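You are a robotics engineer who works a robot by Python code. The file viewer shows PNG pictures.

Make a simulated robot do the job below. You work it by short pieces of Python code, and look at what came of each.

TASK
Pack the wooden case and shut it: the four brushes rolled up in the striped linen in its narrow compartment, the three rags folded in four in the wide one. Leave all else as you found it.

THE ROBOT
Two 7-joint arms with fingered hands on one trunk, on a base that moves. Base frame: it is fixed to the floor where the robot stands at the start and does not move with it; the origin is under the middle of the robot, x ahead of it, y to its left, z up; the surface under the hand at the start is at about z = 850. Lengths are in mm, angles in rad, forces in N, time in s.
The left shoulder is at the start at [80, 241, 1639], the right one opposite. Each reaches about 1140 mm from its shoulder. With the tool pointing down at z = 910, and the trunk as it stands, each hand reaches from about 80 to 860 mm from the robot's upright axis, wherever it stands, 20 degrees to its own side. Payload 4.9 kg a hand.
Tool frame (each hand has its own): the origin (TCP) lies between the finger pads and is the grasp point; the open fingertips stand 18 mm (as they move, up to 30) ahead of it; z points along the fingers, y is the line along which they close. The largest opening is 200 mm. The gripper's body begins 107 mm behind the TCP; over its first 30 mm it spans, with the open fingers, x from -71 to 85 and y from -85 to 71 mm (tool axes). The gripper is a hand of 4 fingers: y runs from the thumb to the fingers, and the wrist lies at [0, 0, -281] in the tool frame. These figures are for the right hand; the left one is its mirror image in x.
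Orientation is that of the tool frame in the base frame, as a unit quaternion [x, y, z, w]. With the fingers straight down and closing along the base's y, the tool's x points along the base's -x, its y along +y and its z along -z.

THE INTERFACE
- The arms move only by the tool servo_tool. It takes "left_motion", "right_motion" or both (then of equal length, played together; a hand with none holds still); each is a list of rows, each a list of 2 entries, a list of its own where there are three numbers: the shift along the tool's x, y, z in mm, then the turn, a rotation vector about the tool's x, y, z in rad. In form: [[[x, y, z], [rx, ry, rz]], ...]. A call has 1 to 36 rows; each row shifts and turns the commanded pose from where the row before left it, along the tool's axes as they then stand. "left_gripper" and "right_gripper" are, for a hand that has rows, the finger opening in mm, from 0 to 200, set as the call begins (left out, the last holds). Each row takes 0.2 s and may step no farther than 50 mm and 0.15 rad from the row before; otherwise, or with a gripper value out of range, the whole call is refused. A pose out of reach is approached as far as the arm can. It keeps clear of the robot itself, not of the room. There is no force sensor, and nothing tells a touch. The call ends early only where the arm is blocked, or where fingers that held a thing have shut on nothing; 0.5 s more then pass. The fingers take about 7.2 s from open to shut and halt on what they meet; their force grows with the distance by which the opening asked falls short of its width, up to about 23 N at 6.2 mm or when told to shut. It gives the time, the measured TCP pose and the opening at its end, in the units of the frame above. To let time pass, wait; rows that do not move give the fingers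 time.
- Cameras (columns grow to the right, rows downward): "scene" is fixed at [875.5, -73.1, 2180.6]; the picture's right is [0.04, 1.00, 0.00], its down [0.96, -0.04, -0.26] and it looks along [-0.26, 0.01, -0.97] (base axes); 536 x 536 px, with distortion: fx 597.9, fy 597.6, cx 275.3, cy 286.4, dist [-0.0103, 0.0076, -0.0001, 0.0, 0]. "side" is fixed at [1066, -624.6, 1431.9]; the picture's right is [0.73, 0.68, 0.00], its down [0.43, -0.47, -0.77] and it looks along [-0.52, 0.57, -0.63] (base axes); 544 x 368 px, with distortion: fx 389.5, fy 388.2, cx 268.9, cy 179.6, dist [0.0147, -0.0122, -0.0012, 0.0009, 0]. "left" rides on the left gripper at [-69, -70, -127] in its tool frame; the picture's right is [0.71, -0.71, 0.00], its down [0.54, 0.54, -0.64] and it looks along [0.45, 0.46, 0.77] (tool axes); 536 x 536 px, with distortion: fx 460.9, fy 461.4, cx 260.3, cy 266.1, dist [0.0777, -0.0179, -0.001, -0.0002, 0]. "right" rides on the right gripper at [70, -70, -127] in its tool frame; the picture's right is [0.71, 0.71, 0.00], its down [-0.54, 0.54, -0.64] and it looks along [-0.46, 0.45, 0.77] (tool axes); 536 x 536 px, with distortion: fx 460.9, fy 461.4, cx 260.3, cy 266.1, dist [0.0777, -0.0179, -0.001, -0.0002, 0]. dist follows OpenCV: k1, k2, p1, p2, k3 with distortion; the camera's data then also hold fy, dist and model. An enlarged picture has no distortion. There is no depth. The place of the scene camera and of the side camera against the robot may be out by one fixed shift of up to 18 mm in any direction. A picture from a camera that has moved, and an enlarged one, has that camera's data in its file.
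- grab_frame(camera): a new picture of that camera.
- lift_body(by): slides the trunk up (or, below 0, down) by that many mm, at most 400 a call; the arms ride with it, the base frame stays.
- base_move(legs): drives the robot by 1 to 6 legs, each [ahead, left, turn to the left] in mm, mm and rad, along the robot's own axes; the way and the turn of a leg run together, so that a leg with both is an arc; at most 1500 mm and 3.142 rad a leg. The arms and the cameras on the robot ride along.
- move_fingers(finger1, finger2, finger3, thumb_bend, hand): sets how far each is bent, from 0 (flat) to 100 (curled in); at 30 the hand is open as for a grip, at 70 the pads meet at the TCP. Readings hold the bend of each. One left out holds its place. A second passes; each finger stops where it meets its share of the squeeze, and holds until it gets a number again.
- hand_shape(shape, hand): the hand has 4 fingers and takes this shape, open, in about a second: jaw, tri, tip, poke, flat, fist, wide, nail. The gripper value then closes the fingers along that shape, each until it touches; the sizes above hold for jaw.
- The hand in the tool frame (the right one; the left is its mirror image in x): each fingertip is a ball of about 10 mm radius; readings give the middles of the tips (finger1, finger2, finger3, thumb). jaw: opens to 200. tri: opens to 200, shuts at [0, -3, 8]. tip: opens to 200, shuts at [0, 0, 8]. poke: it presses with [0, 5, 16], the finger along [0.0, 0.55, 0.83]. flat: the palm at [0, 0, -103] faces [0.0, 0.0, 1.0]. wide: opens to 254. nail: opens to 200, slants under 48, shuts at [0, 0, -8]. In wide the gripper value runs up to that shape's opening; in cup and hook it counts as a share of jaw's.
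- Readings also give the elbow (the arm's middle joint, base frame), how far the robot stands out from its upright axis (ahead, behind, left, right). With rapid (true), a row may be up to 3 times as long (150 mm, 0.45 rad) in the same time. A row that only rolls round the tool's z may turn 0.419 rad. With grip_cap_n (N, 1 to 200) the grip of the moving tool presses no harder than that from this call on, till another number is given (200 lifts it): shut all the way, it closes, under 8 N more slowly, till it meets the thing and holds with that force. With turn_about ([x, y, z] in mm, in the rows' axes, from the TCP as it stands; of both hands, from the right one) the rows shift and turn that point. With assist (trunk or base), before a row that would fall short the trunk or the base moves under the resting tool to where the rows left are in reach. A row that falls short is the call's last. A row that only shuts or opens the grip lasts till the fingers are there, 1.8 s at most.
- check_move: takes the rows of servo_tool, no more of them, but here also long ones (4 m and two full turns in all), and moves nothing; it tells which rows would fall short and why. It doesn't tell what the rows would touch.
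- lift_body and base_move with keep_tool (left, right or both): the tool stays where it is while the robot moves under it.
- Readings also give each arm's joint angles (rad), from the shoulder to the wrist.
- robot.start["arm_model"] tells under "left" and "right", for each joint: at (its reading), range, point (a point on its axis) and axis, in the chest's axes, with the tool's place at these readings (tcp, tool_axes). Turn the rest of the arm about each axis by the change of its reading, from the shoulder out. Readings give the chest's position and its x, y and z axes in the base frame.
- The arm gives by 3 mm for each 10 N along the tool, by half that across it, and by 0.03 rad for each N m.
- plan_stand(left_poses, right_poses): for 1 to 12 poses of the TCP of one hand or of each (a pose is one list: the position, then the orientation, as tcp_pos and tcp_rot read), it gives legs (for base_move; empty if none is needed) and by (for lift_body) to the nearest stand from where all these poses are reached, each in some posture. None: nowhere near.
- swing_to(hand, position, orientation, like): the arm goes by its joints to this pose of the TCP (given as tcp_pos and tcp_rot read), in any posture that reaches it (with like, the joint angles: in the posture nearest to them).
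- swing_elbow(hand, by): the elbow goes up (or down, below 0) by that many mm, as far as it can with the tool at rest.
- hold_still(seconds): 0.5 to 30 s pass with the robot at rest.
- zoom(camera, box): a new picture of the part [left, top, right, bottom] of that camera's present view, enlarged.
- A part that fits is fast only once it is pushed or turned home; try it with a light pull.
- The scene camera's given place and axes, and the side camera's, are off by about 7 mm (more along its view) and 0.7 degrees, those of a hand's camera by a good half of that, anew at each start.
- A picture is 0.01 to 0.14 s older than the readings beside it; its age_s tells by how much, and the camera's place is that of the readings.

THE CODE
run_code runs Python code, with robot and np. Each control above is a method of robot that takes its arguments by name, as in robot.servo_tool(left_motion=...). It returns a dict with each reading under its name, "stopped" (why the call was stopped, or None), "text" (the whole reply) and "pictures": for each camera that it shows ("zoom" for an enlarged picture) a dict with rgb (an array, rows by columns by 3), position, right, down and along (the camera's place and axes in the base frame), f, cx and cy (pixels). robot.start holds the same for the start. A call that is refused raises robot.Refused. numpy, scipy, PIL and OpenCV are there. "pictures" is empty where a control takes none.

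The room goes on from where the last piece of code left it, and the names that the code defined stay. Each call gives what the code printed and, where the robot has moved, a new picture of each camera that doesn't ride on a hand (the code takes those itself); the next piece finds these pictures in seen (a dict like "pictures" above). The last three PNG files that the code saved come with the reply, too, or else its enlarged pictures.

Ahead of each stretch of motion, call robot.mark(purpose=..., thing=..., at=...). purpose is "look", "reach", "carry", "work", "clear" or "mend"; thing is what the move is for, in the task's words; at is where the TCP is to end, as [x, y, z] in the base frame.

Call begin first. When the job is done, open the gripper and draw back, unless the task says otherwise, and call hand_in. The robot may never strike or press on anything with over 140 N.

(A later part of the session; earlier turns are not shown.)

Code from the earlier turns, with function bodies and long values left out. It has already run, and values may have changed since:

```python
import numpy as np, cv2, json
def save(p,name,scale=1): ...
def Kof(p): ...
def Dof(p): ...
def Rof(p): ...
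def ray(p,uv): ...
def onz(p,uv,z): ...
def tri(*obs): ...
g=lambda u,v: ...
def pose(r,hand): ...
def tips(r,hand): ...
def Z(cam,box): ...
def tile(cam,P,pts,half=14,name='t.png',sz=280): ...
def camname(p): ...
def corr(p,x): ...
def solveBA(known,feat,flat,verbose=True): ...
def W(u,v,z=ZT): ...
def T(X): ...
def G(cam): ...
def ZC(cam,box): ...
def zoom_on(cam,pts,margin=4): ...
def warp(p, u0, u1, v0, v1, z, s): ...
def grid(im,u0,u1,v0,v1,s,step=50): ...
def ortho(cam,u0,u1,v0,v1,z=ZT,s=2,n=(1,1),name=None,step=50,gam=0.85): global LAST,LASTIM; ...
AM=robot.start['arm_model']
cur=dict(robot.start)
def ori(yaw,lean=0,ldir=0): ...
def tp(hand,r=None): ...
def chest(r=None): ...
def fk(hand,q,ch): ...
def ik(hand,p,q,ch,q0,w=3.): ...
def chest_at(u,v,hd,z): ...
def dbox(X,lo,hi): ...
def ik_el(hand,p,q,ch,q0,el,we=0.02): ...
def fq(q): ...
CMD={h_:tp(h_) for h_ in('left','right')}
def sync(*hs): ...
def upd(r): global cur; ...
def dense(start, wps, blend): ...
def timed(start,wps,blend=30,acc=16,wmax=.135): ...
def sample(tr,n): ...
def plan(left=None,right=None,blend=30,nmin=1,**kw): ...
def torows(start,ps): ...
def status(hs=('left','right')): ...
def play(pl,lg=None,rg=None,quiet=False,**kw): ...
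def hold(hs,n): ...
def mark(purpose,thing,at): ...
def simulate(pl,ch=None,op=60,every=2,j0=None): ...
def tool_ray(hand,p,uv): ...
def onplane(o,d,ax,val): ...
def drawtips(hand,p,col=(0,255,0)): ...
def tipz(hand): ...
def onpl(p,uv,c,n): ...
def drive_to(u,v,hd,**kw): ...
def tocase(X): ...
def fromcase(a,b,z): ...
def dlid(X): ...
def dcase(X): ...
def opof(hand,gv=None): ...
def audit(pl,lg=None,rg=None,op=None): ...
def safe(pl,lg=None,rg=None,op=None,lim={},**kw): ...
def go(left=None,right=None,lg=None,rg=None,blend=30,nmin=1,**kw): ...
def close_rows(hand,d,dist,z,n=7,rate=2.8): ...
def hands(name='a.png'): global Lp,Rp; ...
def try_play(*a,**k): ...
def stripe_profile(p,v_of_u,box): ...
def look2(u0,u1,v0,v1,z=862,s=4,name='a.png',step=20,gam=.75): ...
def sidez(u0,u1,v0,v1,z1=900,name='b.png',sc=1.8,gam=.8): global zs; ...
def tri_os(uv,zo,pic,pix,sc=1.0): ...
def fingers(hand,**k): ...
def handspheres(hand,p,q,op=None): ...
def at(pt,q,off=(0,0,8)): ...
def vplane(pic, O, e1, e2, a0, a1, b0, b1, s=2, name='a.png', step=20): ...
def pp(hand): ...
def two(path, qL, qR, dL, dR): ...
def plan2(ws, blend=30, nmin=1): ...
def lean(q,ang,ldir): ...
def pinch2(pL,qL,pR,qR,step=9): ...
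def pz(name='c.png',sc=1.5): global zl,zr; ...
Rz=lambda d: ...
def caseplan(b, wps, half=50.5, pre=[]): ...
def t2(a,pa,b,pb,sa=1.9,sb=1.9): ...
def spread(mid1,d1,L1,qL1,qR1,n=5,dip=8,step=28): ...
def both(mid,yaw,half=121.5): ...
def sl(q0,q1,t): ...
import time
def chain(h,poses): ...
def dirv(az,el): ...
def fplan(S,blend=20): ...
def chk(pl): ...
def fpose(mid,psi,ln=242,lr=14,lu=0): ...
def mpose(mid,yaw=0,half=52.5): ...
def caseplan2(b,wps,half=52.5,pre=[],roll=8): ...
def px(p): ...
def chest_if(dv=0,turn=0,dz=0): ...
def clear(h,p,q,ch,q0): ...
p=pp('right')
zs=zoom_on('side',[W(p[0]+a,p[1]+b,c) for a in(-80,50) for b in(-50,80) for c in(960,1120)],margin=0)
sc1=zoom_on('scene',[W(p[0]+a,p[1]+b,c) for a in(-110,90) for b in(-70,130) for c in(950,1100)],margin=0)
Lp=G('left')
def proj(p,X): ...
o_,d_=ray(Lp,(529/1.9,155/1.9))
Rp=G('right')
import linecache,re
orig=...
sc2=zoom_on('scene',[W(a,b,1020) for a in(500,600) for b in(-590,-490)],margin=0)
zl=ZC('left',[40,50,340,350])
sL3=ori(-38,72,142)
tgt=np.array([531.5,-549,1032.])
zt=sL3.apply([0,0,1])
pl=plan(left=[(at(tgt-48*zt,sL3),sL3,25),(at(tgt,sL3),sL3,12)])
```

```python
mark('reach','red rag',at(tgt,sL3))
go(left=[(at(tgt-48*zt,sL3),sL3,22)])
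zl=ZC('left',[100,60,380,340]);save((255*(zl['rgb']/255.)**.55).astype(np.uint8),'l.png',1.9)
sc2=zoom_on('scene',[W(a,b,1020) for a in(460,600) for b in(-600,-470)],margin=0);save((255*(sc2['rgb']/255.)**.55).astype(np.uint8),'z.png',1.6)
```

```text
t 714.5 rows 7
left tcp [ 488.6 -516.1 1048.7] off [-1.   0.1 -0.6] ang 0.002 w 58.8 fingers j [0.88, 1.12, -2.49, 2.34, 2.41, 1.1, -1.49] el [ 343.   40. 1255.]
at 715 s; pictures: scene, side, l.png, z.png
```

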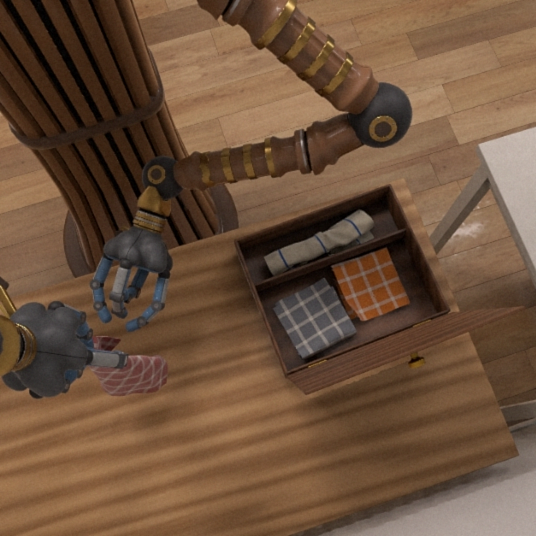

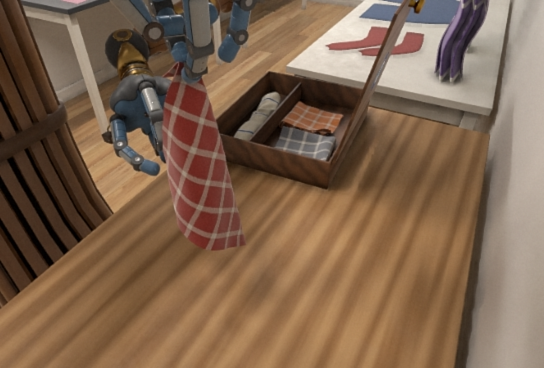

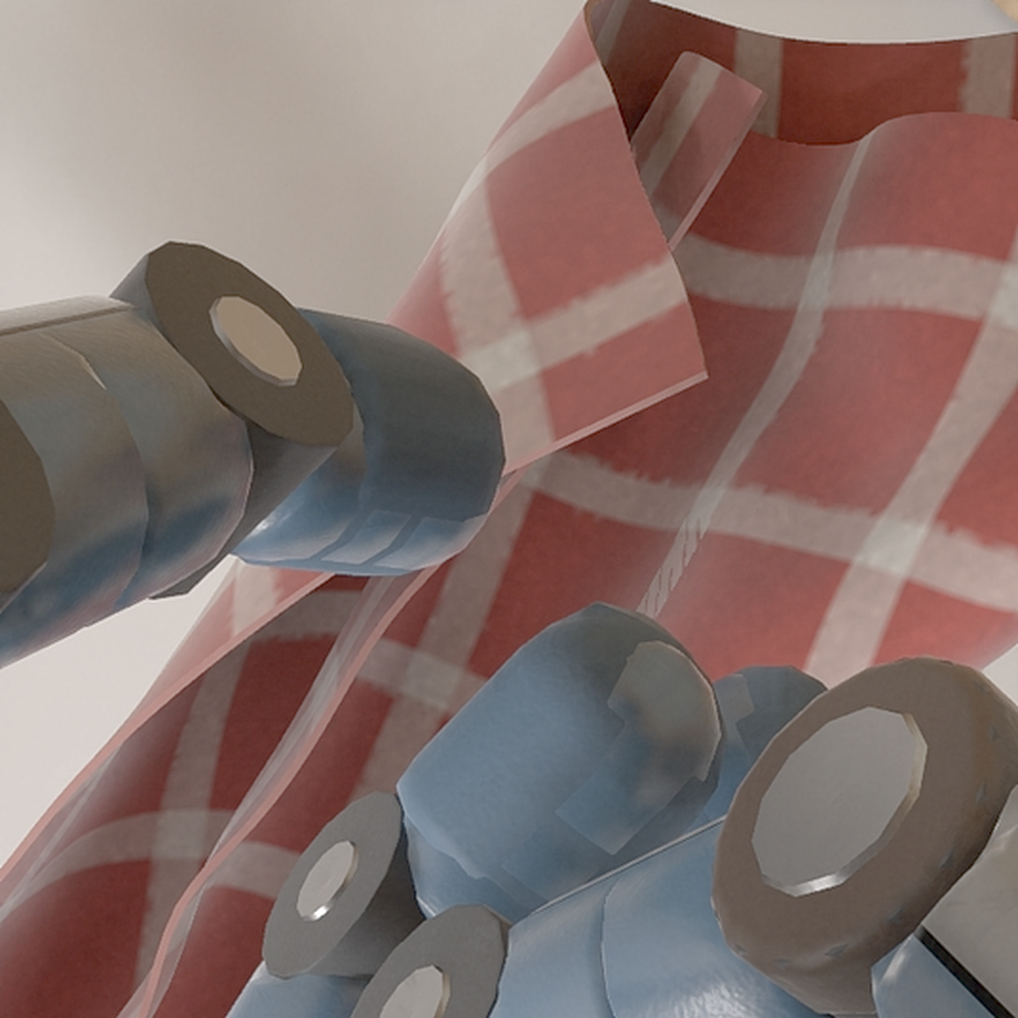

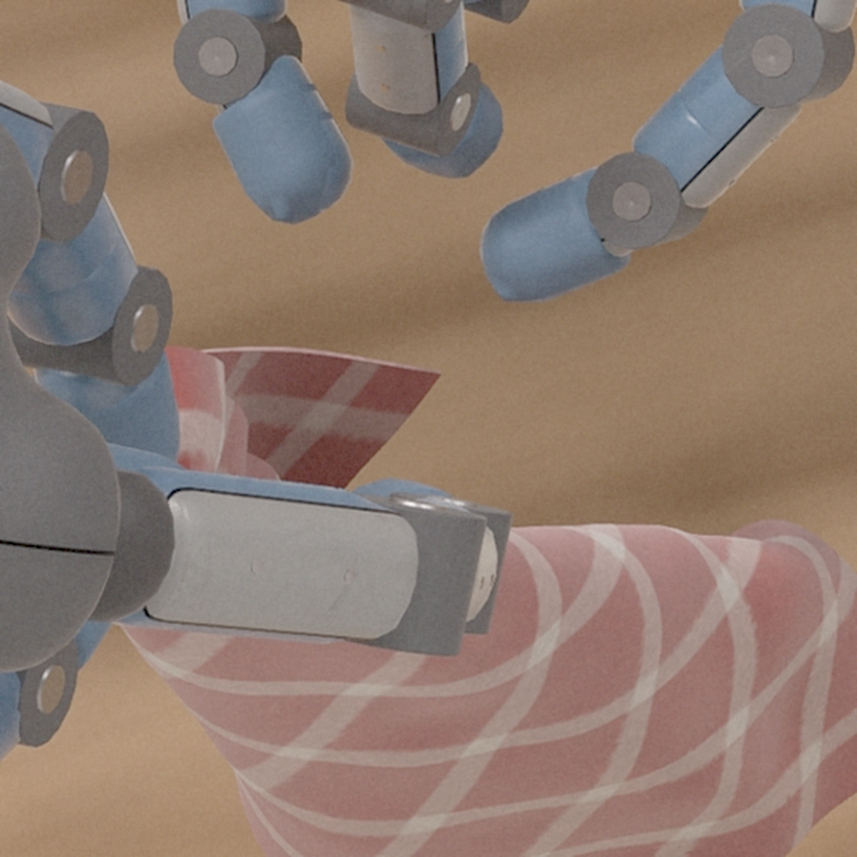

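```python
print('corner',t2(zl,(707,377),sc2,(440,374),1.9,1.6))
print('cross',t2(zl,(502,362),sc2,(315,417),1.9,1.6))
print('edge stripe e2',t2(zl,(680,278),sc2,(352,366),1.9,1.6),'edge stripe e1',t2(zl,(530,458),sc2,(395,428),1.9,1.6))
print('e2 stripe 2',t2(zl,(606,85),sc2,(250,350),1.9,1.6))
print(tipz('left'))
```

```text
corner (array([ 521. , -532.7, 1021.5]), [2.8, 2.8])
cross (array([ 525.4, -554.8, 1036.6]), [1.7, 1.7])
edge stripe e2 (array([ 514.2, -545.4, 1017.2]), [2.2, 2.2]) edge stripe e1 (array([ 532.6, -542.8, 1042. ]), [5.6, 5.6])
e2 stripe 2 (array([ 503.3, -564. , 1009.2]), [4.6, 4.6])
[[ 479.3 -539.5 1047.6]
 [ 479.9 -508.6 1049.2]
 [ 509.2 -500.7 1046.7]
 [ 456.6 -491.4 1096.6]]
at 715 s; pictures: none, as the robot has not moved
```

```python
print('e2',t2(zl,(680,278),sc2,(395,428),1.9,1.6),'e1',t2(zl,(530,458),sc2,(352,366),1.9,1.6))
zl=ZC('left',[100,60,380,340]);sc2=zoom_on('scene',[W(a,b,1020) for a in(460,600) for b in(-600,-470)],margin=0)
save((255*(zl['rgb']/255.)**.55).astype(np.uint8),'l.png',1.9);save((255*(sc2['rgb']/255.)**.55).astype(np.uint8),'z.png',1.6)
```

```text
e2 (array([ 527.4, -545.2, 1015.5]), [2.5, 2.5]) e1 (array([ 519.5, -543.2, 1042.1]), [0.9, 0.9])
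at 716 s; pictures: l.png, z.png
```

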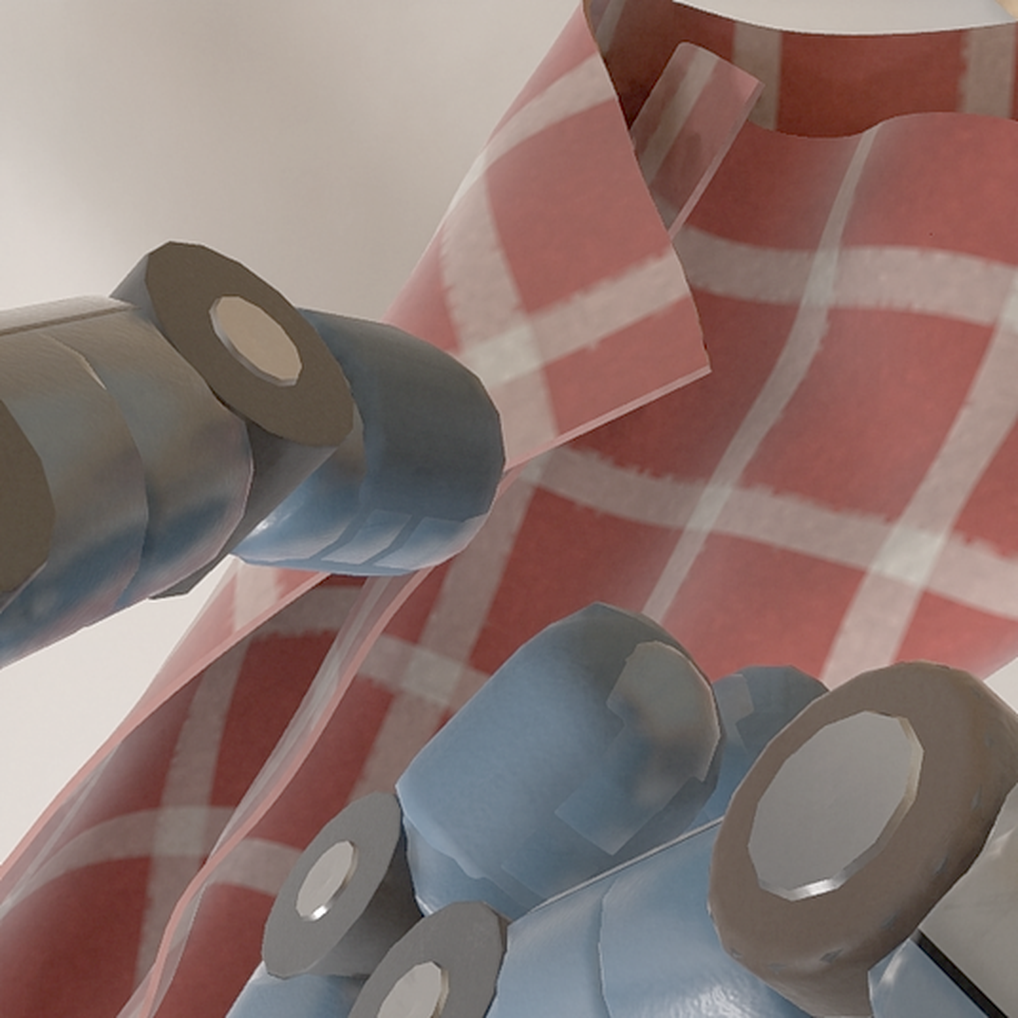

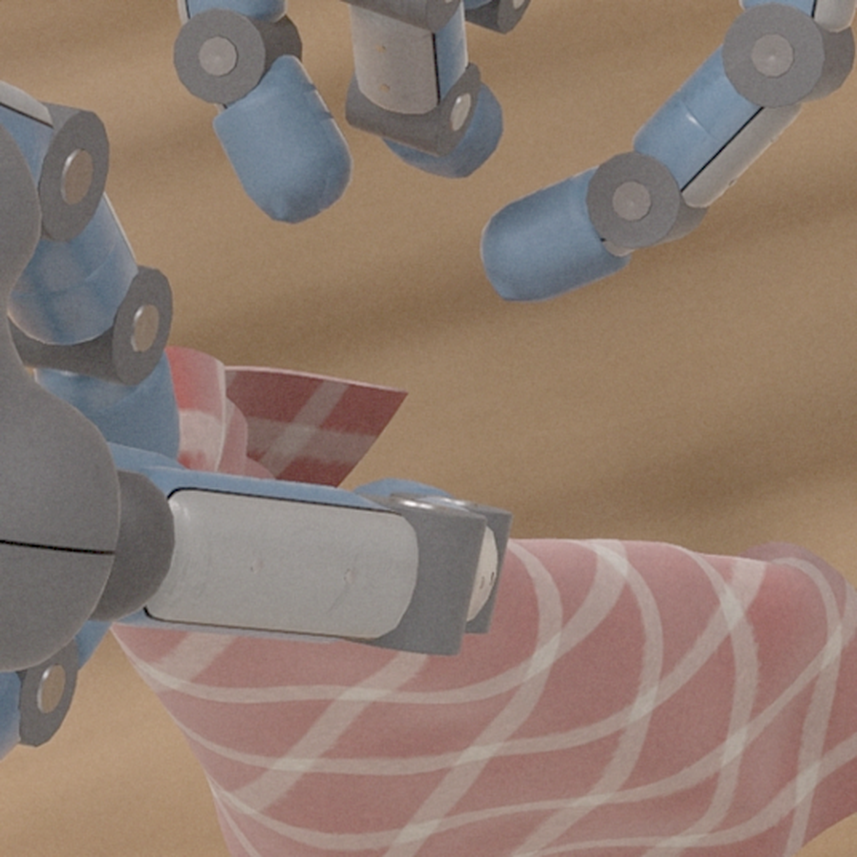

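```python
tgt=np.array([529.5,-552.5,1030.])
go(left=[(at(tgt,sL3),sL3,13)])
zl=ZC('left',[130,90,400,360]);a=(255*(zl['rgb']/255.)**.55).astype(np.uint8)
fingers('left',finger1=74,finger3=74)
t=tipz('left');print(np.linalg.norm(t[0]-t[2]),pp('left'),np.linalg.norm(pp('left')-pp('right')))
zl=ZC('left',[130,90,400,360]);b=(255*(zl['rgb']/255.)**.55).astype(np.uint8);save(np.hstack([a,b]),'l.png',1.5)
```

```text
t 717.5 rows 5
left tcp [ 523.1 -548.1 1031.6] off [-0.4 -0.3 -0.9] ang 0.002 w 59.2 fingers j [0.8, 1.08, -2.4, 2.24, 2.46, 1.06, -1.49] el [ 361.   10. 1242.]
left 718.9 [[-9.6, 0.3, 5.1], [0.5, -3.0, -11.0], [8.9, 0.3, 5.5], [-0.3, 33.1, -53.2]] [71.0, 79.0, 71.0, 100.0] None
18.504323819042998 [ 526.7 -551.4 1030.5] 214.04229800494312
at 719 s; pictures: scene, side, l.png
```

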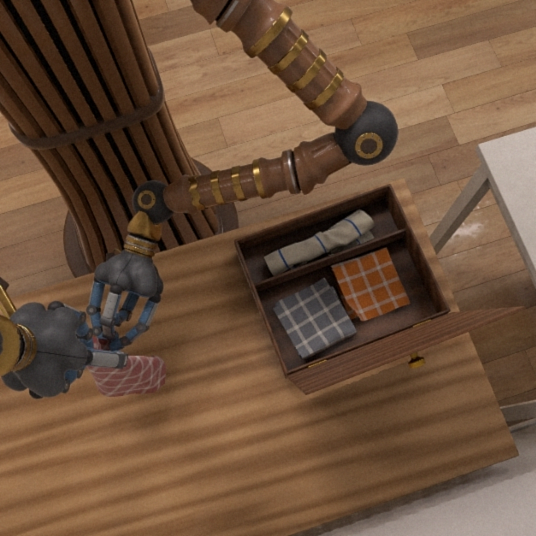

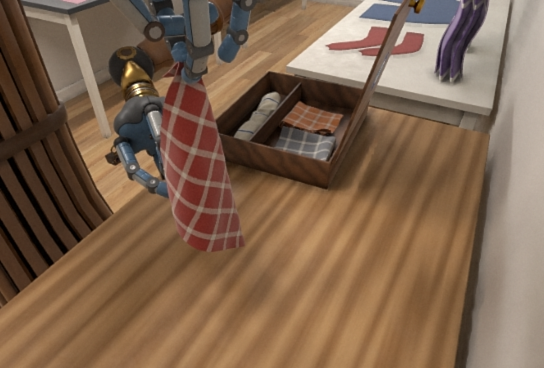

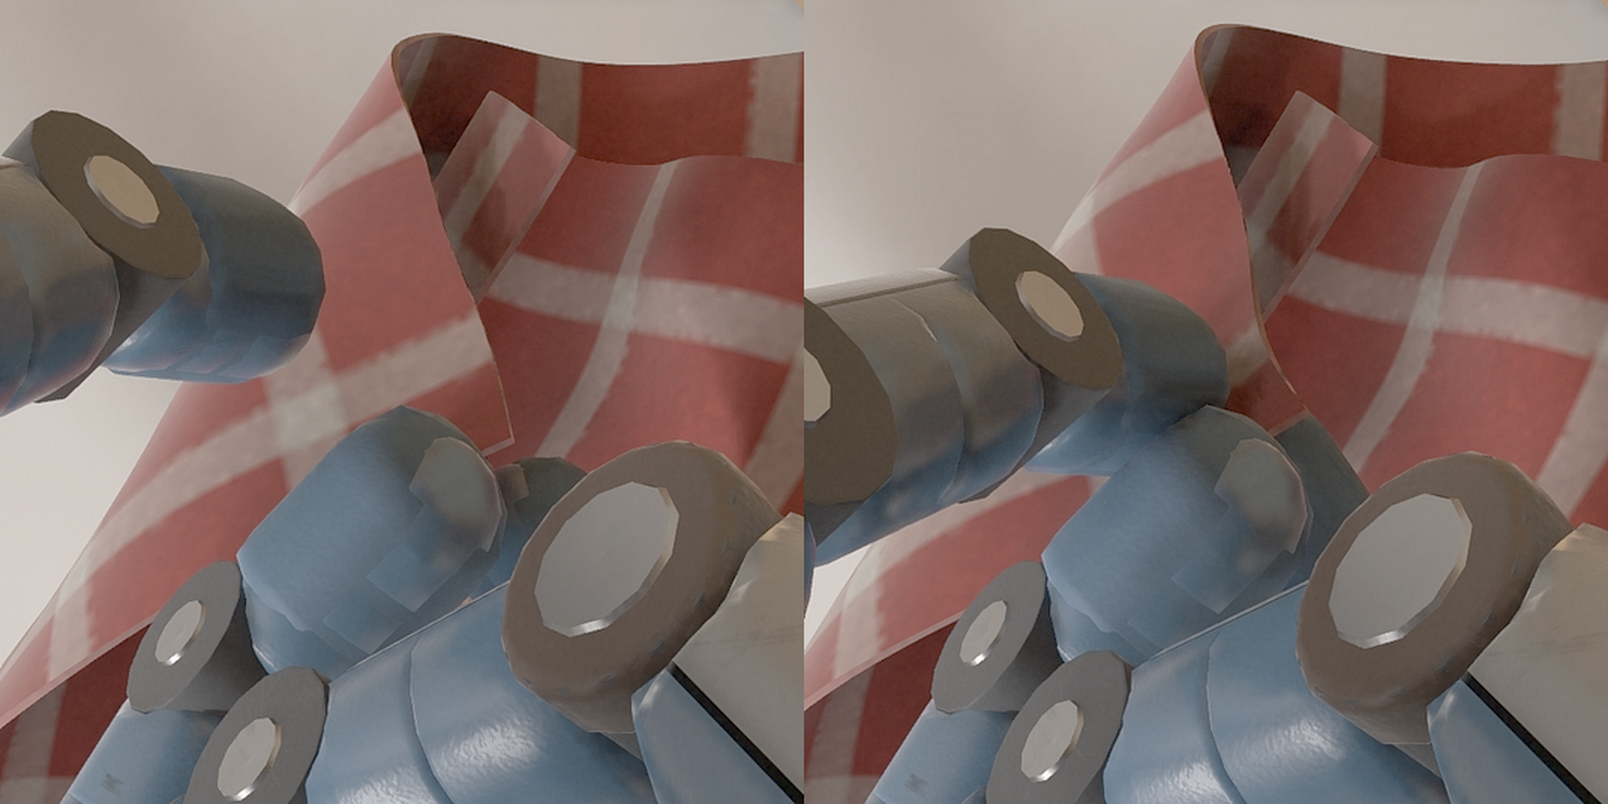

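```python
offL=(0,0,5.5);offR=(0,-2,6)
S=[((556,-570,1140),2,62,208,ori(-31,60,149),ori(38,11,-70)),
   ((563,-605,1145),2,46,206,ori(-23,46,157),ori(12,7,-70)),
   ((570,-642,1146),1,31,206,ori(-15,32,165),ori(-14,3,-70)),
   ((578,-680,1144),0,15,207,ori(-7,18,173),ori(-38,2,120)),
   ((585,-715,1142),0,0,210,ori(0,6,180),ori(-60,6,120))]
L=[];R=[]
for m,az,el,ln,qa,qb in S:
    d=dirv(az,el);L.append((at(np.array(m)-d*ln/2,qa,offL),qa,32));R.append((at(np.array(m)+d*ln/2,qb,offR),qb,32))
pl=plan2(dict(left=L,right=R),blend=15);print(audit(pl),len(pl['left']))
print([round(np.linalg.norm(a[0]+a[1].apply(offL)-b[0]-b[1].apply(offR))) for a,b in zip(pl['left'],pl['right'])])
assert chk(pl)
mark('work','red rag',(690,-715,1148))
safe(pl)
print(pp('left'),pp('right'))
sidez(440,740,-760,-660,1160,'s.png',1.8,.6);hands('h.png')
```

```text
{'left': {'lid': 284, 'case': 179, 'table': 130, 'wall': 466, 'ik': 3, 'j': [1.52, -0.96, -2.08, 1.78, 2.14, 2.0, -2.98]}, 'right': {'lid': 274, 'case': 404, 'table': 280, 'wall': 254, 'ik': 0, 'j': [0.71, 1.88, -1.99, 1.79, 1.71, -1.16, 2.05]}, 'hands': 75} 19
[213, 211, 209, 208, 206, 205, 205, 205, 204, 204, 205, 205, 204, 206, 207, 207, 208, 209, 210]
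every row is in reach
t 726.8 rows 19
left tcp [ 478.6 -714.5 1146.2] off [-0.8  0.5 -1.3] ang 0.005 w 52.5 fingers j [1.52, -0.93, -2.09, 1.8, 2.17, 2.02, -2.98] el [  92. -615. 1231.]
right tcp [ 691.1 -716.3 1147.7] off [ 0.5 -0.1 -0.5] ang 0.004 w 50.0 fingers j [0.7, 1.89, -1.99, 1.8, 1.71, -1.15, 2.06] el [ 426. -973. 1606.]
[ 479.9 -714.2 1140.4] [ 688.4 -715.5 1140.9]
at 727 s; pictures: scene, side, s.png, h.png
```

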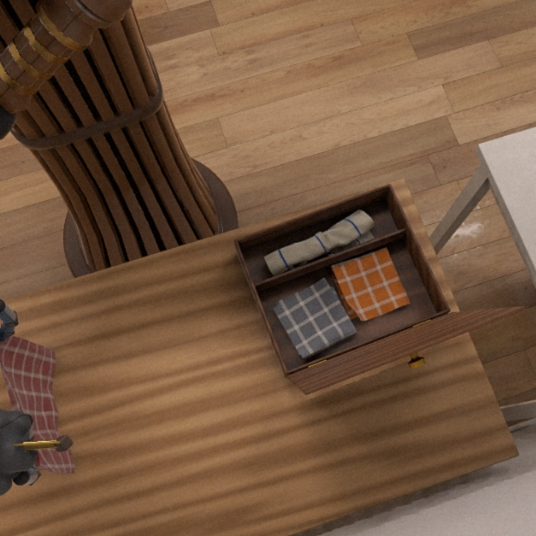

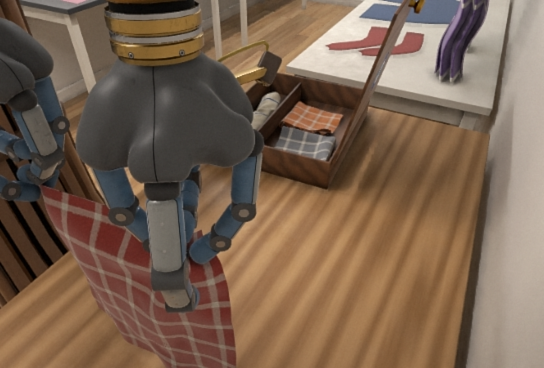

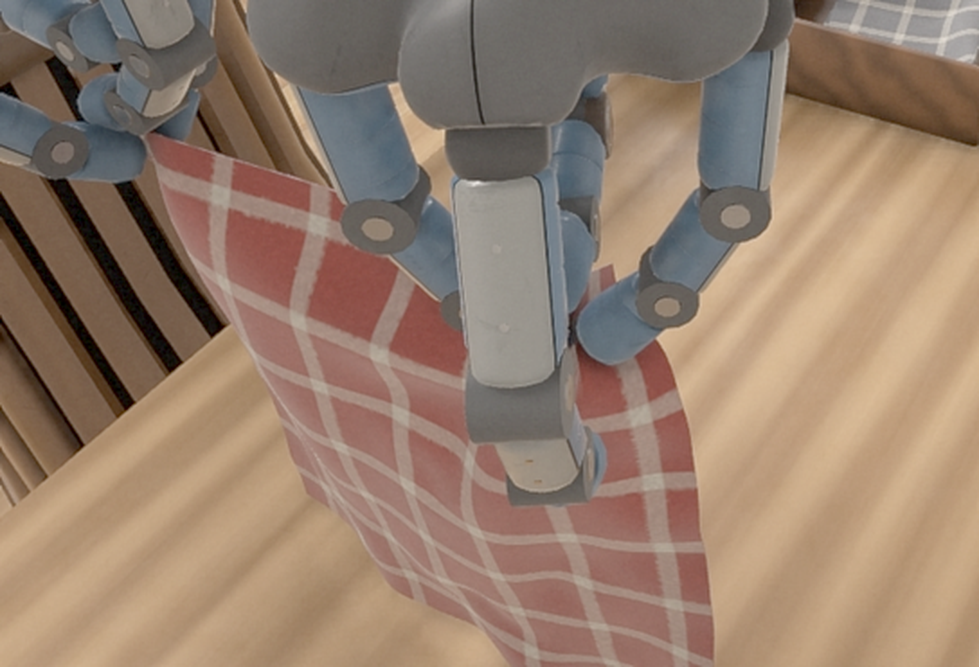

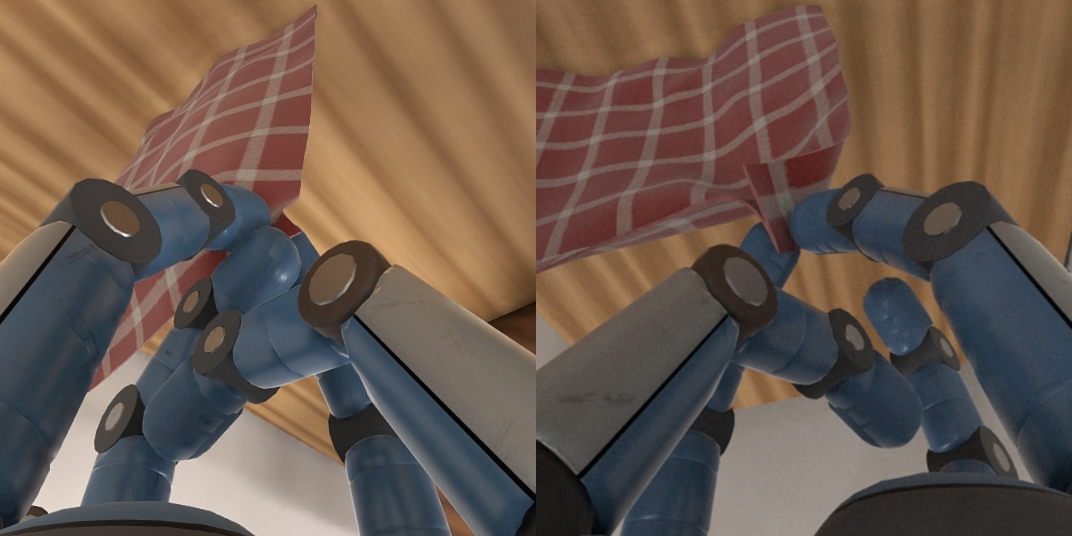

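```python
from scipy.optimize import least_squares
ch=chest();rg=np.array(AM['left']['range']);j0=np.array(cur['left_joint angles'])
N=16
def pathpt(t):
    v=np.interp(t,[0,.25,.9,1],[-715,-640,-455,-425]);z=np.interp(t,[0,.25,.9,1],[1142,1105,905,880]);return np.array([480,v,z])
qE=ori(-25,25,100);jE,e=ik('left',at(pathpt(1),qE,offL),qE,ch,np.array([0.7,1.2,-2.1,1.9,1.2,-0.8,0.8]));print(fq(jE),e)
def res(x):
    J=np.vstack([j0,x.reshape(N-1,7),jE]);r=[]
    F=[fk('left',j,ch) for j in J]
    for i in range(1,N):
        p,q,pts=F[i];r+=list((p+q.apply(offL)-pathpt(i/N))*.05)
        zt=q.apply([0,0,1]);r.append(.25*(1+zt[2]))
    for i in range(N): r+=list((J[i+1]-J[i])*1.0);r+=list(1.2*(F[i+1][1]*F[i][1].inv()).as_rotvec())
    for i in range(1,N): r+=list((J[i+1]-2*J[i]+J[i-1])*1.0)
    return np.array(r)
x0=np.array([j0+(jE-j0)*i/N for i in range(1,N)]).ravel()
t0=time.time();o=least_squares(res,np.clip(x0,np.tile(rg[:,0]+.03,N-1),np.tile(rg[:,1]-.03,N-1)),bounds=(np.tile(rg[:,0]+.02,N-1),np.tile(rg[:,1]-.02,N-1)),max_nfev=25);print(time.time()-t0,o.cost)
J=np.vstack([j0,o.x.reshape(N-1,7),jE])
for i,j in enumerate(J):
    p,q,pts=fk('left',j,ch);zt=q.apply([0,0,1]);xt=q.apply([1,0,0])
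    print(i,fq(j),(p+q.apply(offL)).round(),'lean %.0f to %.0f'%(np.degrees(np.arccos(-zt[2])),np.degrees(np.arctan2(-zt[1],-zt[0]))),'x',xt.round(2),'el',pts[3].round())
```

```text
[0.93, 1.2, -2.2, 2.05, 0.94, -0.81, 0.91] 0.03140502257133864
6.858245134353638 1.6795732647836505
0 [1.52, -0.93, -2.09, 1.8, 2.17, 2.02, -2.98] [ 475. -712. 1143.] lean 6 to 178 x [ 0.  1. -0.] el [  92. -616. 1230.]
1 [1.46, -0.74, -2.17, 1.96, 2.28, 1.94, -2.81] [ 480. -696. 1133.] lean 18 to 174 x [-0.1  1.  -0.1] el [  74. -564. 1167.]
2 [1.4, -0.53, -2.24, 2.09, 2.39, 1.85, -2.62] [ 480. -678. 1124.] lean 30 to 172 x [-0.1  1.  -0.1] el [  66. -494. 1108.]
3 [1.36, -0.31, -2.29, 2.2, 2.47, 1.74, -2.41] [ 480. -659. 1114.] lean 40 to 169 x [-0.1  1.  -0.2] el [  71. -407. 1063.]
4 [1.32, -0.08, -2.35, 2.27, 2.53, 1.6, -2.19] [ 480. -640. 1105.] lean 50 to 166 x [-0.1  0.9 -0.3] el [  88. -311. 1037.]
5 [1.28, 0.16, -2.39, 2.31, 2.56, 1.44, -1.95] [ 480. -622. 1086.] lean 58 to 162 x [ 0.   0.9 -0.4] el [ 114. -212. 1035.]
6 [1.25, 0.39, -2.44, 2.31, 2.55, 1.25, -1.7] [ 480. -605. 1067.] lean 64 to 156 x [ 0.1  0.9 -0.5] el [ 145. -120. 1055.]
7 [1.21, 0.59, -2.47, 2.3, 2.5, 1.05, -1.44] [ 480. -587. 1047.] lean 70 to 149 x [ 0.2  0.8 -0.6] el [ 177.  -44. 1092.]
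8 [1.18, 0.77, -2.49, 2.25, 2.41, 0.84, -1.18] [ 480. -569. 1028.] lean 74 to 141 x [ 0.3  0.7 -0.6] el [ 208.   14. 1138.]
9 [1.15, 0.92, -2.49, 2.19, 2.29, 0.62, -0.91] [ 480. -551. 1009.] lean 75 to 132 x [ 0.4  0.6 -0.7] el [ 235.   53. 1184.]
10 [1.13, 1.03, -2.47, 2.12, 2.13, 0.41, -0.64] [ 480. -533.  989.] lean 75 to 122 x [ 0.5  0.5 -0.7] el [ 257.   76. 1223.]
11 [1.1, 1.11, -2.43, 2.06, 1.94, 0.2, -0.37] [ 480. -515.  970.] lean 71 to 113 x [ 0.5  0.5 -0.7] el [ 273.   89. 1253.]
12 [1.08, 1.15, -2.38, 2.02, 1.74, 0.0, -0.1] [ 480. -498.  951.] lean 65 to 105 x [ 0.5  0.5 -0.7] el [ 287.   93. 1273.]
13 [1.06, 1.18, -2.32, 2.0, 1.53, -0.2, 0.17] [ 480. -480.  932.] lean 57 to 99 x [ 0.5  0.5 -0.7] el [ 299.   93. 1285.]
14 [1.03, 1.19, -2.26, 2.0, 1.32, -0.4, 0.42] [ 480. -462.  913.] lean 47 to 96 x [ 0.5  0.6 -0.6] el [ 312.   88. 1292.]
15 [0.98, 1.2, -2.22, 2.02, 1.12, -0.6, 0.67] [ 480. -444.  896.] lean 36 to 95 x [ 0.5  0.7 -0.5] el [ 328.   78. 1296.]
16 [0.93, 1.2, -2.2, 2.05, 0.94, -0.81, 0.91] [ 480. -425.  880.] lean 25 to 100 x [ 0.4  0.8 -0.3] el [ 347.   62. 1295.]
at 727 s; pictures: none, as the robot has not moved
```

```python
z=ZC('scene',[0,0,280,280]);save((255*(z['rgb']/255.)**.55).astype(np.uint8),'z.png',1.8)
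p,q,pts=fk('left',j0,ch);print(pts.round());print([proj(z,W(*a))[0].round()*1.8 for a in pts])
for zz in(300,600,900,1100,1200): print(zz,(proj(z,W(-6,-484,zz))[0]*1.8).round())
qj=np.array([0.8,1.08,-2.4,2.24,2.46,1.06,-1.49])
for p,q in pl['left']:
    qj,e=ik('left',p,q,ch,qj);print(fq(qj),fk('left',qj,ch)[2][3].round(),end=' | ')
```

```text
[[  75. -244. 1591.]
 [  75. -244. 1481.]
 [  70. -351. 1401.]
 [  92. -616. 1230.]
 [ 210. -671. 1280.]
 [ 445. -711. 1427.]
 [ 452. -711. 1358.]]
[array([ 471.6, -495. ]), array([ 531. , -241.2]), array([334.8, -39.6]), array([-55.8, 376.2]), array([-167.4,  558. ]), array([-363.6,  943.2]), array([-255.6, 1006.2])]
300 [510. 777.]
600 [435. 647.]
900 [330. 464.]
1100 [233. 294.]
1200 [171. 188.]
[0.79, 1.08, -2.38, 2.24, 2.52, 1.08, -1.51] [ 364.    5. 1244.] | [0.76, 1.07, -2.35, 2.27, 2.6, 1.14, -1.55] [ 371.   -4. 1242.] | [0.72, 1.06, -2.3, 2.3, 2.72, 1.23, -1.61] [ 380.  -19. 1239.] | [0.67, 1.04, -2.23, 2.33, 2.84, 1.33, -1.66] [ 389.  -39. 1233.] | [1.16, 0.47, -2.24, 2.34, 2.85, 1.27, -2.38] [ 176.  -91. 1071.] | [1.56, 0.22, -2.49, 2.34, 2.85, 1.34, -2.67] [ 101. -177. 1038.] | [1.56, 0.12, -2.48, 2.33, 2.83, 1.47, -2.71] [ 101. -220. 1033.] | [1.56, 0.03, -2.47, 2.32, 2.8, 1.58, -2.75] [ 101. -264. 1033.] | [1.57, -0.07, -2.47, 2.29, 2.76, 1.68, -2.78] [ 101. -307. 1037.] | [1.59, -0.16, -2.47, 2.25, 2.71, 1.77, -2.81] [ 102. -348. 1045.] | [1.6, -0.25, -2.48, 2.21, 2.67, 1.85, -2.83] [ 105. -386. 1056.] | [1.62, -0.34, -2.48, 2.15, 2.62, 1.93, -2.84] [ 110. -421. 1070.] | [1.65, -0.42, -2.48, 2.1, 2.58, 1.99, -2.84] [ 117. -454. 1086.] | [1.54, -0.56, -2.32, 2.03, 2.46, 2.0, -2.92] [  98. -505. 1117.] | [1.51, -0.68, -2.22, 1.97, 2.35, 2.0, -2.97] [  89. -547. 1150.] | [1.5, -0.79, -2.15, 1.9, 2.27, 2.0, -2.99] [  87.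 -579. 1183.] | [1.51, -0.88, -2.11, 1.84, 2.2, 2.0, -2.99] [  89. -602. 1211.] | [1.52, -0.93, -2.08, 1.8, 2.16, 2.0, -2.99] [  91. -615. 1229.] | [1.52, -0.95, -2.07, 1.78, 2.15, 2.0, -2.99] [  93. -621. 1238.] |
at 730 s; pictures: z.png
```

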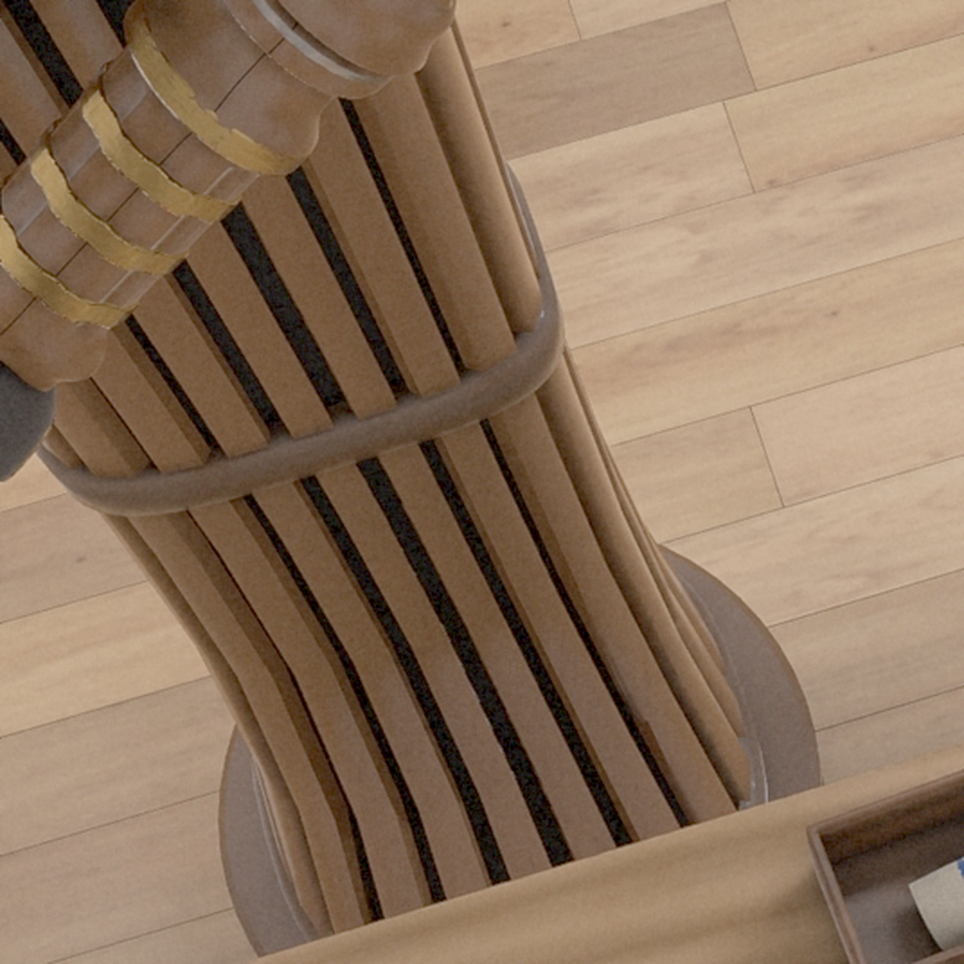

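```python
N=18
def pathpt(t):
    v=np.interp(t,[0,.45,.9,1],[-714,-625,-455,-425]);z=np.interp(t,[0,.45,.9,1],[1141,1110,905,880]);u=np.interp(t,[0,.25,.5,1],[478,520,520,480]);return np.array([u,v,z])
def res(x):
    J=np.vstack([j0,x.reshape(N-1,7),jE]);r=[]
    F=[fk('left',j,ch) for j in J]
    for i in range(1,N):
        p,q,pts=F[i];r+=list((p+q.apply(offL)-pathpt(i/N))*.05)
        zt=q.apply([0,0,1]);r.append(.25*(1+zt[2]))
        el=pts[3];need=min(175,92+30*i)-.8*max(0,el[1]+230);r.append(.03*max(0,need-el[0]))
    for i in range(N): r+=list((J[i+1]-J[i])*1.0);r+=list(1.2*(F[i+1][1]*F[i][1].inv()).as_rotvec())
    for i in range(1,N): r+=list((J[i+1]-2*J[i]+J[i-1])*1.0)
    return np.array(r)
x0=np.array([j0+(jE-j0)*i/N for i in range(1,N)]).ravel()
t0=time.time();o=least_squares(res,np.clip(x0,np.tile(rg[:,0]+.05,N-1),np.tile(rg[:,1]-.05,N-1)),bounds=(np.tile(rg[:,0]+.04,N-1),np.tile(rg[:,1]-.04,N-1)),max_nfev=35);print(time.time()-t0,o.cost)
J=np.vstack([j0,o.x.reshape(N-1,7),jE]);QS=[]
for i,j in enumerate(J):
    p,q,pts=fk('left',j,ch);zt=q.apply([0,0,1]);xt=q.apply([1,0,0]);QS.append(q)
    print(i,fq(j),(p+q.apply(offL)).round(),'lean %.0f to %.0f'%(np.degrees(np.arccos(-zt[2])),np.degrees(np.arctan2(-zt[1],-zt[0]))),'x',xt.round(2),'el',pts[3].round())
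```

```text
9.138731479644775 4.639676491056011
0 [1.52, -0.93, -2.09, 1.8, 2.17, 2.02, -2.98] [ 475. -712. 1143.] lean 6 to 178 x [ 0.  1. -0.] el [  92. -616. 1230.]
1 [1.6, -0.58, -2.39, 2.02, 2.52, 1.97, -2.76] [ 491. -705. 1137.] lean 24 to 161 x [ 0.1  1.  -0.1] el [ 112. -514. 1124.]
2 [1.75, -0.46, -2.53, 2.1, 2.76, 1.97, -2.61] [ 500. -693. 1133.] lean 27 to 147 x [ 0.   1.  -0.2] el [ 139. -465. 1096.]
3 [1.8, -0.45, -2.53, 2.11, 2.82, 1.97, -2.48] [ 512. -682. 1130.] lean 27 to 144 x [-0.1  0.9 -0.3] el [ 149. -457. 1093.]
4 [1.76, -0.34, -2.53, 2.18, 2.82, 1.82, -2.32] [ 520. -670. 1126.] lean 36 to 149 x [-0.1  0.9 -0.4] el [ 132. -416. 1070.]
5 [1.31, 0.22, -2.28, 2.31, 2.82, 1.08, -2.0] [ 517. -655. 1121.] lean 67 to 145 x [ 0.2  0.8 -0.6] el [ 125. -181. 1039.]
6 [1.13, 0.51, -2.2, 2.28, 2.8, 0.8, -1.72] [ 520. -648. 1118.] lean 76 to 137 x [ 0.4  0.7 -0.6] el [ 189.  -78. 1079.]
7 [1.05, 0.71, -2.19, 2.25, 2.74, 0.64, -1.46] [ 520. -637. 1114.] lean 79 to 131 x [ 0.5  0.6 -0.6] el [ 240.  -22. 1126.]
8 [1.01, 0.86, -2.2, 2.22, 2.63, 0.5, -1.22] [ 520. -626. 1110.] lean 81 to 125 x [ 0.6  0.5 -0.7] el [ 276.   12. 1171.]
9 [0.99, 0.99, -2.23, 2.17, 2.5, 0.37, -0.98] [ 520. -606. 1087.] lean 80 to 119 x [ 0.6  0.5 -0.7] el [ 299.   39. 1213.]
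10 [0.98, 1.08, -2.25, 2.12, 2.35, 0.24, -0.75] [ 516. -585. 1062.] lean 77 to 113 x [ 0.6  0.4 -0.7] el [ 314.   57. 1248.]
11 [0.98, 1.15, -2.26, 2.08, 2.18, 0.11, -0.52] [ 511. -564. 1037.] lean 73 to 108 x [ 0.6  0.4 -0.7] el [ 324.   68. 1273.]
12 [0.98, 1.19, -2.26, 2.04, 2.0, -0.02, -0.3] [ 507. -543. 1011.] lean 68 to 103 x [ 0.6  0.4 -0.7] el [ 329.   74. 1290.]
13 [0.98, 1.21, -2.25, 2.01, 1.82, -0.14, -0.08] [ 502. -522.  986.] lean 62 to 99 x [ 0.6  0.5 -0.7] el [ 332.   77. 1300.]
14 [0.98, 1.22, -2.23, 1.99, 1.63, -0.27, 0.13] [ 498. -501.  961.] lean 56 to 95 x [ 0.6  0.5 -0.7] el [ 333.   79. 1304.]
15 [0.97, 1.22, -2.22, 1.99, 1.45, -0.4, 0.33] [ 493. -480.  935.] lean 48 to 93 x [ 0.5  0.6 -0.6] el [ 334.   78. 1304.]
16 [0.96, 1.21, -2.21, 1.99, 1.27, -0.53, 0.53] [ 489. -459.  910.] lean 40 to 93 x [ 0.5  0.7 -0.6] el [ 337.   74. 1302.]
17 [0.95, 1.21, -2.2, 2.02, 1.1, -0.67, 0.72] [ 484. -442.  894.] lean 33 to 94 x [ 0.5  0.8 -0.5] el [ 341.   69. 1299.]
18 [0.93, 1.2, -2.2, 2.05, 0.94, -0.81, 0.91] [ 480. -425.  880.] lean 25 to 100 x [ 0.4  0.8 -0.3] el [ 347.   62. 1295.]
at 730 s; pictures: none, as the robot has not moved
```

```python
qR0=CMD['right'][1];qRE=ori(-60,20,120)
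idx=[2,4,5,6,8,10,12,14,16,18]
QQ={2:ori(0,0,0),}
L=[];R=[]
for i in idx:
    p=pathpt(i/N);q=QS[i];qb=sl(qR0,qRE,i/N);s=30 if i<16 else 20
    L.append((at(p,q,offL),q,s));R.append((at(p+[208,0,0],qb,offR),qb,s))
pl=plan2(dict(left=L,right=R),blend=15);print(audit(pl),len(pl['left']))
r=robot.check_move(left_motion=torows(CMD['left'],pl['left']),right_motion=torows(CMD['right'],pl['right']));print(r['text'][:900]);print([k for k in r.keys()])
qj=j0.copy()
for p,q in pl['left']:
    qj,e=ik('left',p,q,ch,qj);print(fq(qj),round(e),fk('left',qj,ch)[2][3].round())
```

```text
{'left': {'lid': 174, 'case': 72, 'table': 17, 'wall': 452, 'ik': 48, 'j': [-1.86, -0.7, 1.13, 2.05, 0.83, -1.3, 0.47]}, 'right': {'lid': 33, 'case': 61, 'table': 19, 'wall': 221, 'ik': 0, 'j': [-0.1, 1.44, -2.22, 1.19, 1.43, -1.18, 2.47]}, 'hands': 52} 28
left hand would fall short: row 7, 10, 11, 12, 13, 14, 15, 16, 17, 18, 19, 20, 21 (row 7: the arm would meet the robot's body; short by 4.0 mm and 0.052 rad; another posture of the arm reaches the last pose; with assist the robot looks for a place from which the rows are in reach)
left fingertips at the last pose, as now bent (base frame): [[577.0, -284.0, 883.0], [571.0, -269.0, 894.0], [580.0, -268.0, 876.0], [599.0, -257.0, 941.0]]
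right fingertips at the last pose, as now bent (base frame): [[785.0, -214.0, 881.0], [814.0, -253.0, 895.0], [770.0, -227.0, 877.0], [790.0, -229.0, 944.0]]
['stopped', 'text', 'left hand would fall short', 'left fingertips at the last pose, as now bent (base frame)', 'right fingertips at the last pose, as now bent (base frame)', 'pictures']
[1.51, -0.93, -2.08, 1.82, 2.18, 1.99, -2.98] 0 [  89. -614. 1228.]
[1.48, -0.89, -2.06, 1.9, 2.24, 1.94, -2.98] 0 [  78. -605. 1214.]
[1.43, -0.84, -2.02, 1.99, 2.33, 1.87, -2.98] 0 [  62. -589. 1194.]
[1.36, -0.77, -1.96, 2.09, 2.43, 1.79, -2.96] 0 [  45. -566. 1170.]
[1.31, -0.74, -1.9, 2.14, 2.49, 1.71, -2.88] 0 [  32. -553. 1158.]
[1.26, -0.72, -1.83, 2.18, 2.53, 1.64, -2.78] 0 [  21. -544. 1151.]
[1.17, -0.65, -1.75, 2.23, 2.62, 1.53, -2.73] 0 [   5. -513. 1129.]
[1.05, -0.56, -1.65, 2.27, 2.73, 1.4, -2.71] 0 [  -9. -470. 1102.]
[0.88, -0.48, -1.5, 2.3, 2.83, 1.25, -2.7] 0 [ -23. -428. 1083.]
[0.27, -0.13, -1.08, 2.3, 2.85, 1.16, -2.33] 4 [  46. -289. 1035.]
[-1.17, -0.15, 0.29, 2.29, 2.85, 0.99, -2.17] 4 [  75. -213. 1033.]
[-1.86, -0.38, 0.87, 2.28, 2.85, 0.84, -1.89] 2 [ 146. -116. 1056.]
[-1.86, -0.52, 0.85, 2.26, 2.85, 0.62, -1.78] 10 [ 161.  -63. 1079.]
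[-1.86, -0.64, 0.85, 2.22, 2.85, 0.41, -1.67] 18 [ 174.  -18. 1105.]
[-1.86, -0.74, 0.84, 2.18, 2.85, 0.26, -1.58] 27 [ 184.   17. 1132.]
[-1.86, -0.82, 0.83, 2.14, 2.85, 0.14, -1.52] 36 [ 192.   44. 1156.]
[-1.86, -0.89, 0.81, 2.1, 2.85, 0.05, -1.47] 48 [ 198.   65. 1179.]
[-1.86, -0.81, 1.02, 2.06, 1.37, -0.44, 0.05] 0 [ 196.   43. 1157.]
[-1.86, -0.82, 1.05, 2.03, 1.43, -0.56, 0.01] 0 [ 198.   46. 1160.]
[-1.86, -0.81, 1.08, 2.01, 1.4, -0.69, 0.04] 0 [ 198.   45. 1159.]
[-1.86, -0.8, 1.11, 1.99, 1.37, -0.8, 0.07] 0 [ 198.   41. 1156.]
[-1.86, -0.79, 1.12, 1.99, 1.3, -0.87, 0.13] 0 [ 197.   39. 1154.]
[-1.86, -0.78, 1.13, 2.0, 1.23, -0.95, 0.19] 0 [ 197.   35. 1151.]
[-1.86, -0.76, 1.14, 1.99, 1.16, -1.03, 0.23] 0 [ 195.   29. 1145.]
[-1.86, -0.74, 1.14, 2.01, 1.06, -1.11, 0.31] 0 [ 194.   25. 1141.]
[-1.86, -0.73, 1.14, 2.04, 0.94, -1.2, 0.4] 0 [ 192.   18. 1135.]
[-1.86, -0.71, 1.13, 2.05, 0.86, -1.26, 0.45] 0 [ 190.   12. 1130.]
[-1.86, -0.7, 1.13, 2.05, 0.83, -1.3, 0.47] 0 [ 189.    8. 1127.]
at 730 s; pictures: scene, side
```

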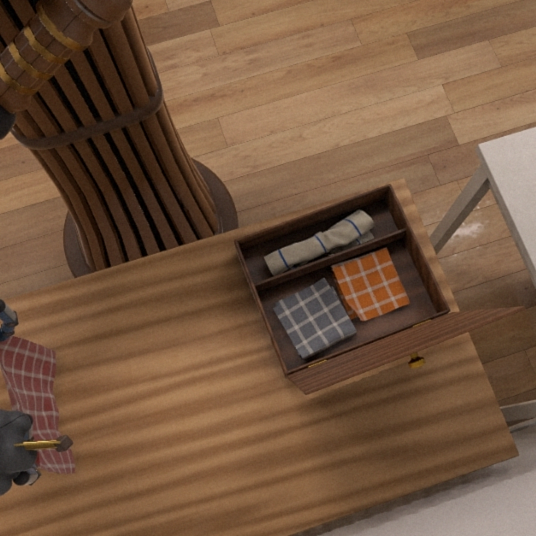

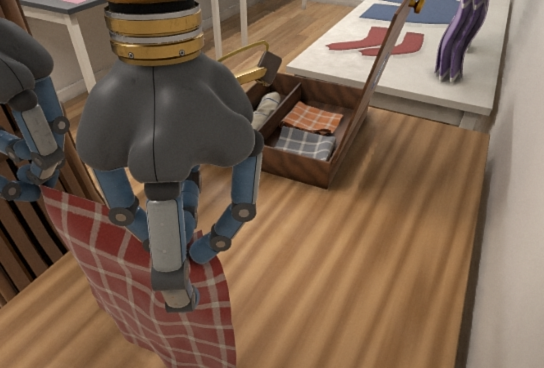

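```python
qL0=CMD['left'][1]
def laypl(qE,u1=480,vend=-440,qRE=ori(-60,12,120)):
    L=[];R=[]
    for t,v,z,s in((.22,-670,1108,28),(.9,-485,912,30),(1,vend,880,18)):
        p=np.array([479+(u1-479)*t,v,z]);q=sl(qL0,qE,t);qb=sl(qR0,qRE,t)
        L.append((at(p,q,offL),q,s));R.append((at(p+[208,0,0],qb,offR),qb,s))
    return plan2(dict(left=L,right=R),blend=20)
for yaw,ln,ld in((0,6,180),(20,15,180),(20,15,120),(0,20,180),(30,0,0),(20,20,90)):
    pl=laypl(ori(yaw,ln,ld));a=audit(pl);qj=j0.copy();els=[]
    for p,q in pl['left']: qj,e=ik('left',p,q,ch,qj);els.append(fk('left',qj,ch)[2][3])
    print(yaw,ln,ld,a['left'],a['hands'],els[len(els)//2].round(),els[-1].round());chk(pl)
```

```text
0 6 180 {'lid': 231, 'case': 118, 'table': 19, 'wall': 469, 'ik': 10, 'j': [1.11, -0.28, -1.38, 2.02, 2.83, 1.85, -2.99]} 66 [  81. -467. 1091.] [  58. -366. 1049.]
left hand would fall short: row 3 (row 3: joint 6, 7 at its end (1 is at the shoulder); short by 10.0 mm and 0.0 rad; another posture of the arm reaches the last pose; with assist the robot looks for a place from which the rows are in reach)
20 15 180 {'lid': 229, 'case': 121, 'table': 19, 'wall': 469, 'ik': 0, 'j': [1.03, -0.53, -1.16, 2.09, 2.66, 1.57, -2.85]} 75 [  35. -498. 1113.] [  -3. -444. 1087.]
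left hand would fall short: row 15 (row 15: the arm would meet the robot's body; short by 16.0 mm and 0.017 rad; another posture of the arm reaches the last pose; with assist the robot looks for a place from which the rows are in reach)
20 15 120 {'lid': 213, 'case': 107, 'table': 18, 'wall': 469, 'ik': 6, 'j': [1.26, -0.55, -1.2, 2.08, 2.85, 1.74, -2.99]} 68 [  53. -528. 1134.] [  43. -467. 1092.]
every row is in reach
0 20 180 {'lid': 243, 'case': 118, 'table': 19, 'wall': 470, 'ik': 1, 'j': [0.69, -0.38, -0.99, 2.12, 2.75, 1.54, -2.99]} 76 [  45. -438. 1077.] [ -15. -363. 1058.]
left hand would fall short: row 12, 15 (row 12: the arm would meet the robot's body; short by 8.0 mm and 0.0 rad; another posture of the arm reaches the last pose; with assist the robot looks for a place from which the rows are in reach)
30 0 0 {'lid': 216, 'case': 125, 'table': 19, 'wall': 458, 'ik': 0, 'j': [1.41, -0.62, -1.39, 1.96, 2.52, 1.78, -2.82]} 52 [  72. -545. 1148.] [  73. -501. 1113.]
every row is in reach
20 20 90 {'lid': 188, 'case': 95, 'table': 17, 'wall': 458, 'ik': 28, 'j': [1.46, -0.57, -1.33, 2.0, 2.85, 1.89, -2.99]} 52 [  81. -525. 1131.] [  89. -478. 1098.]
left hand would fall short: row 14, 15 (row 14: joint 5, 7 at its end (1 is at the shoulder); short by 19.0 mm and 0.017 rad; another posture of the arm reaches the last pose; with assist the robot looks for a place from which the rows are in reach)
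at 730 s; pictures: scene, side
```

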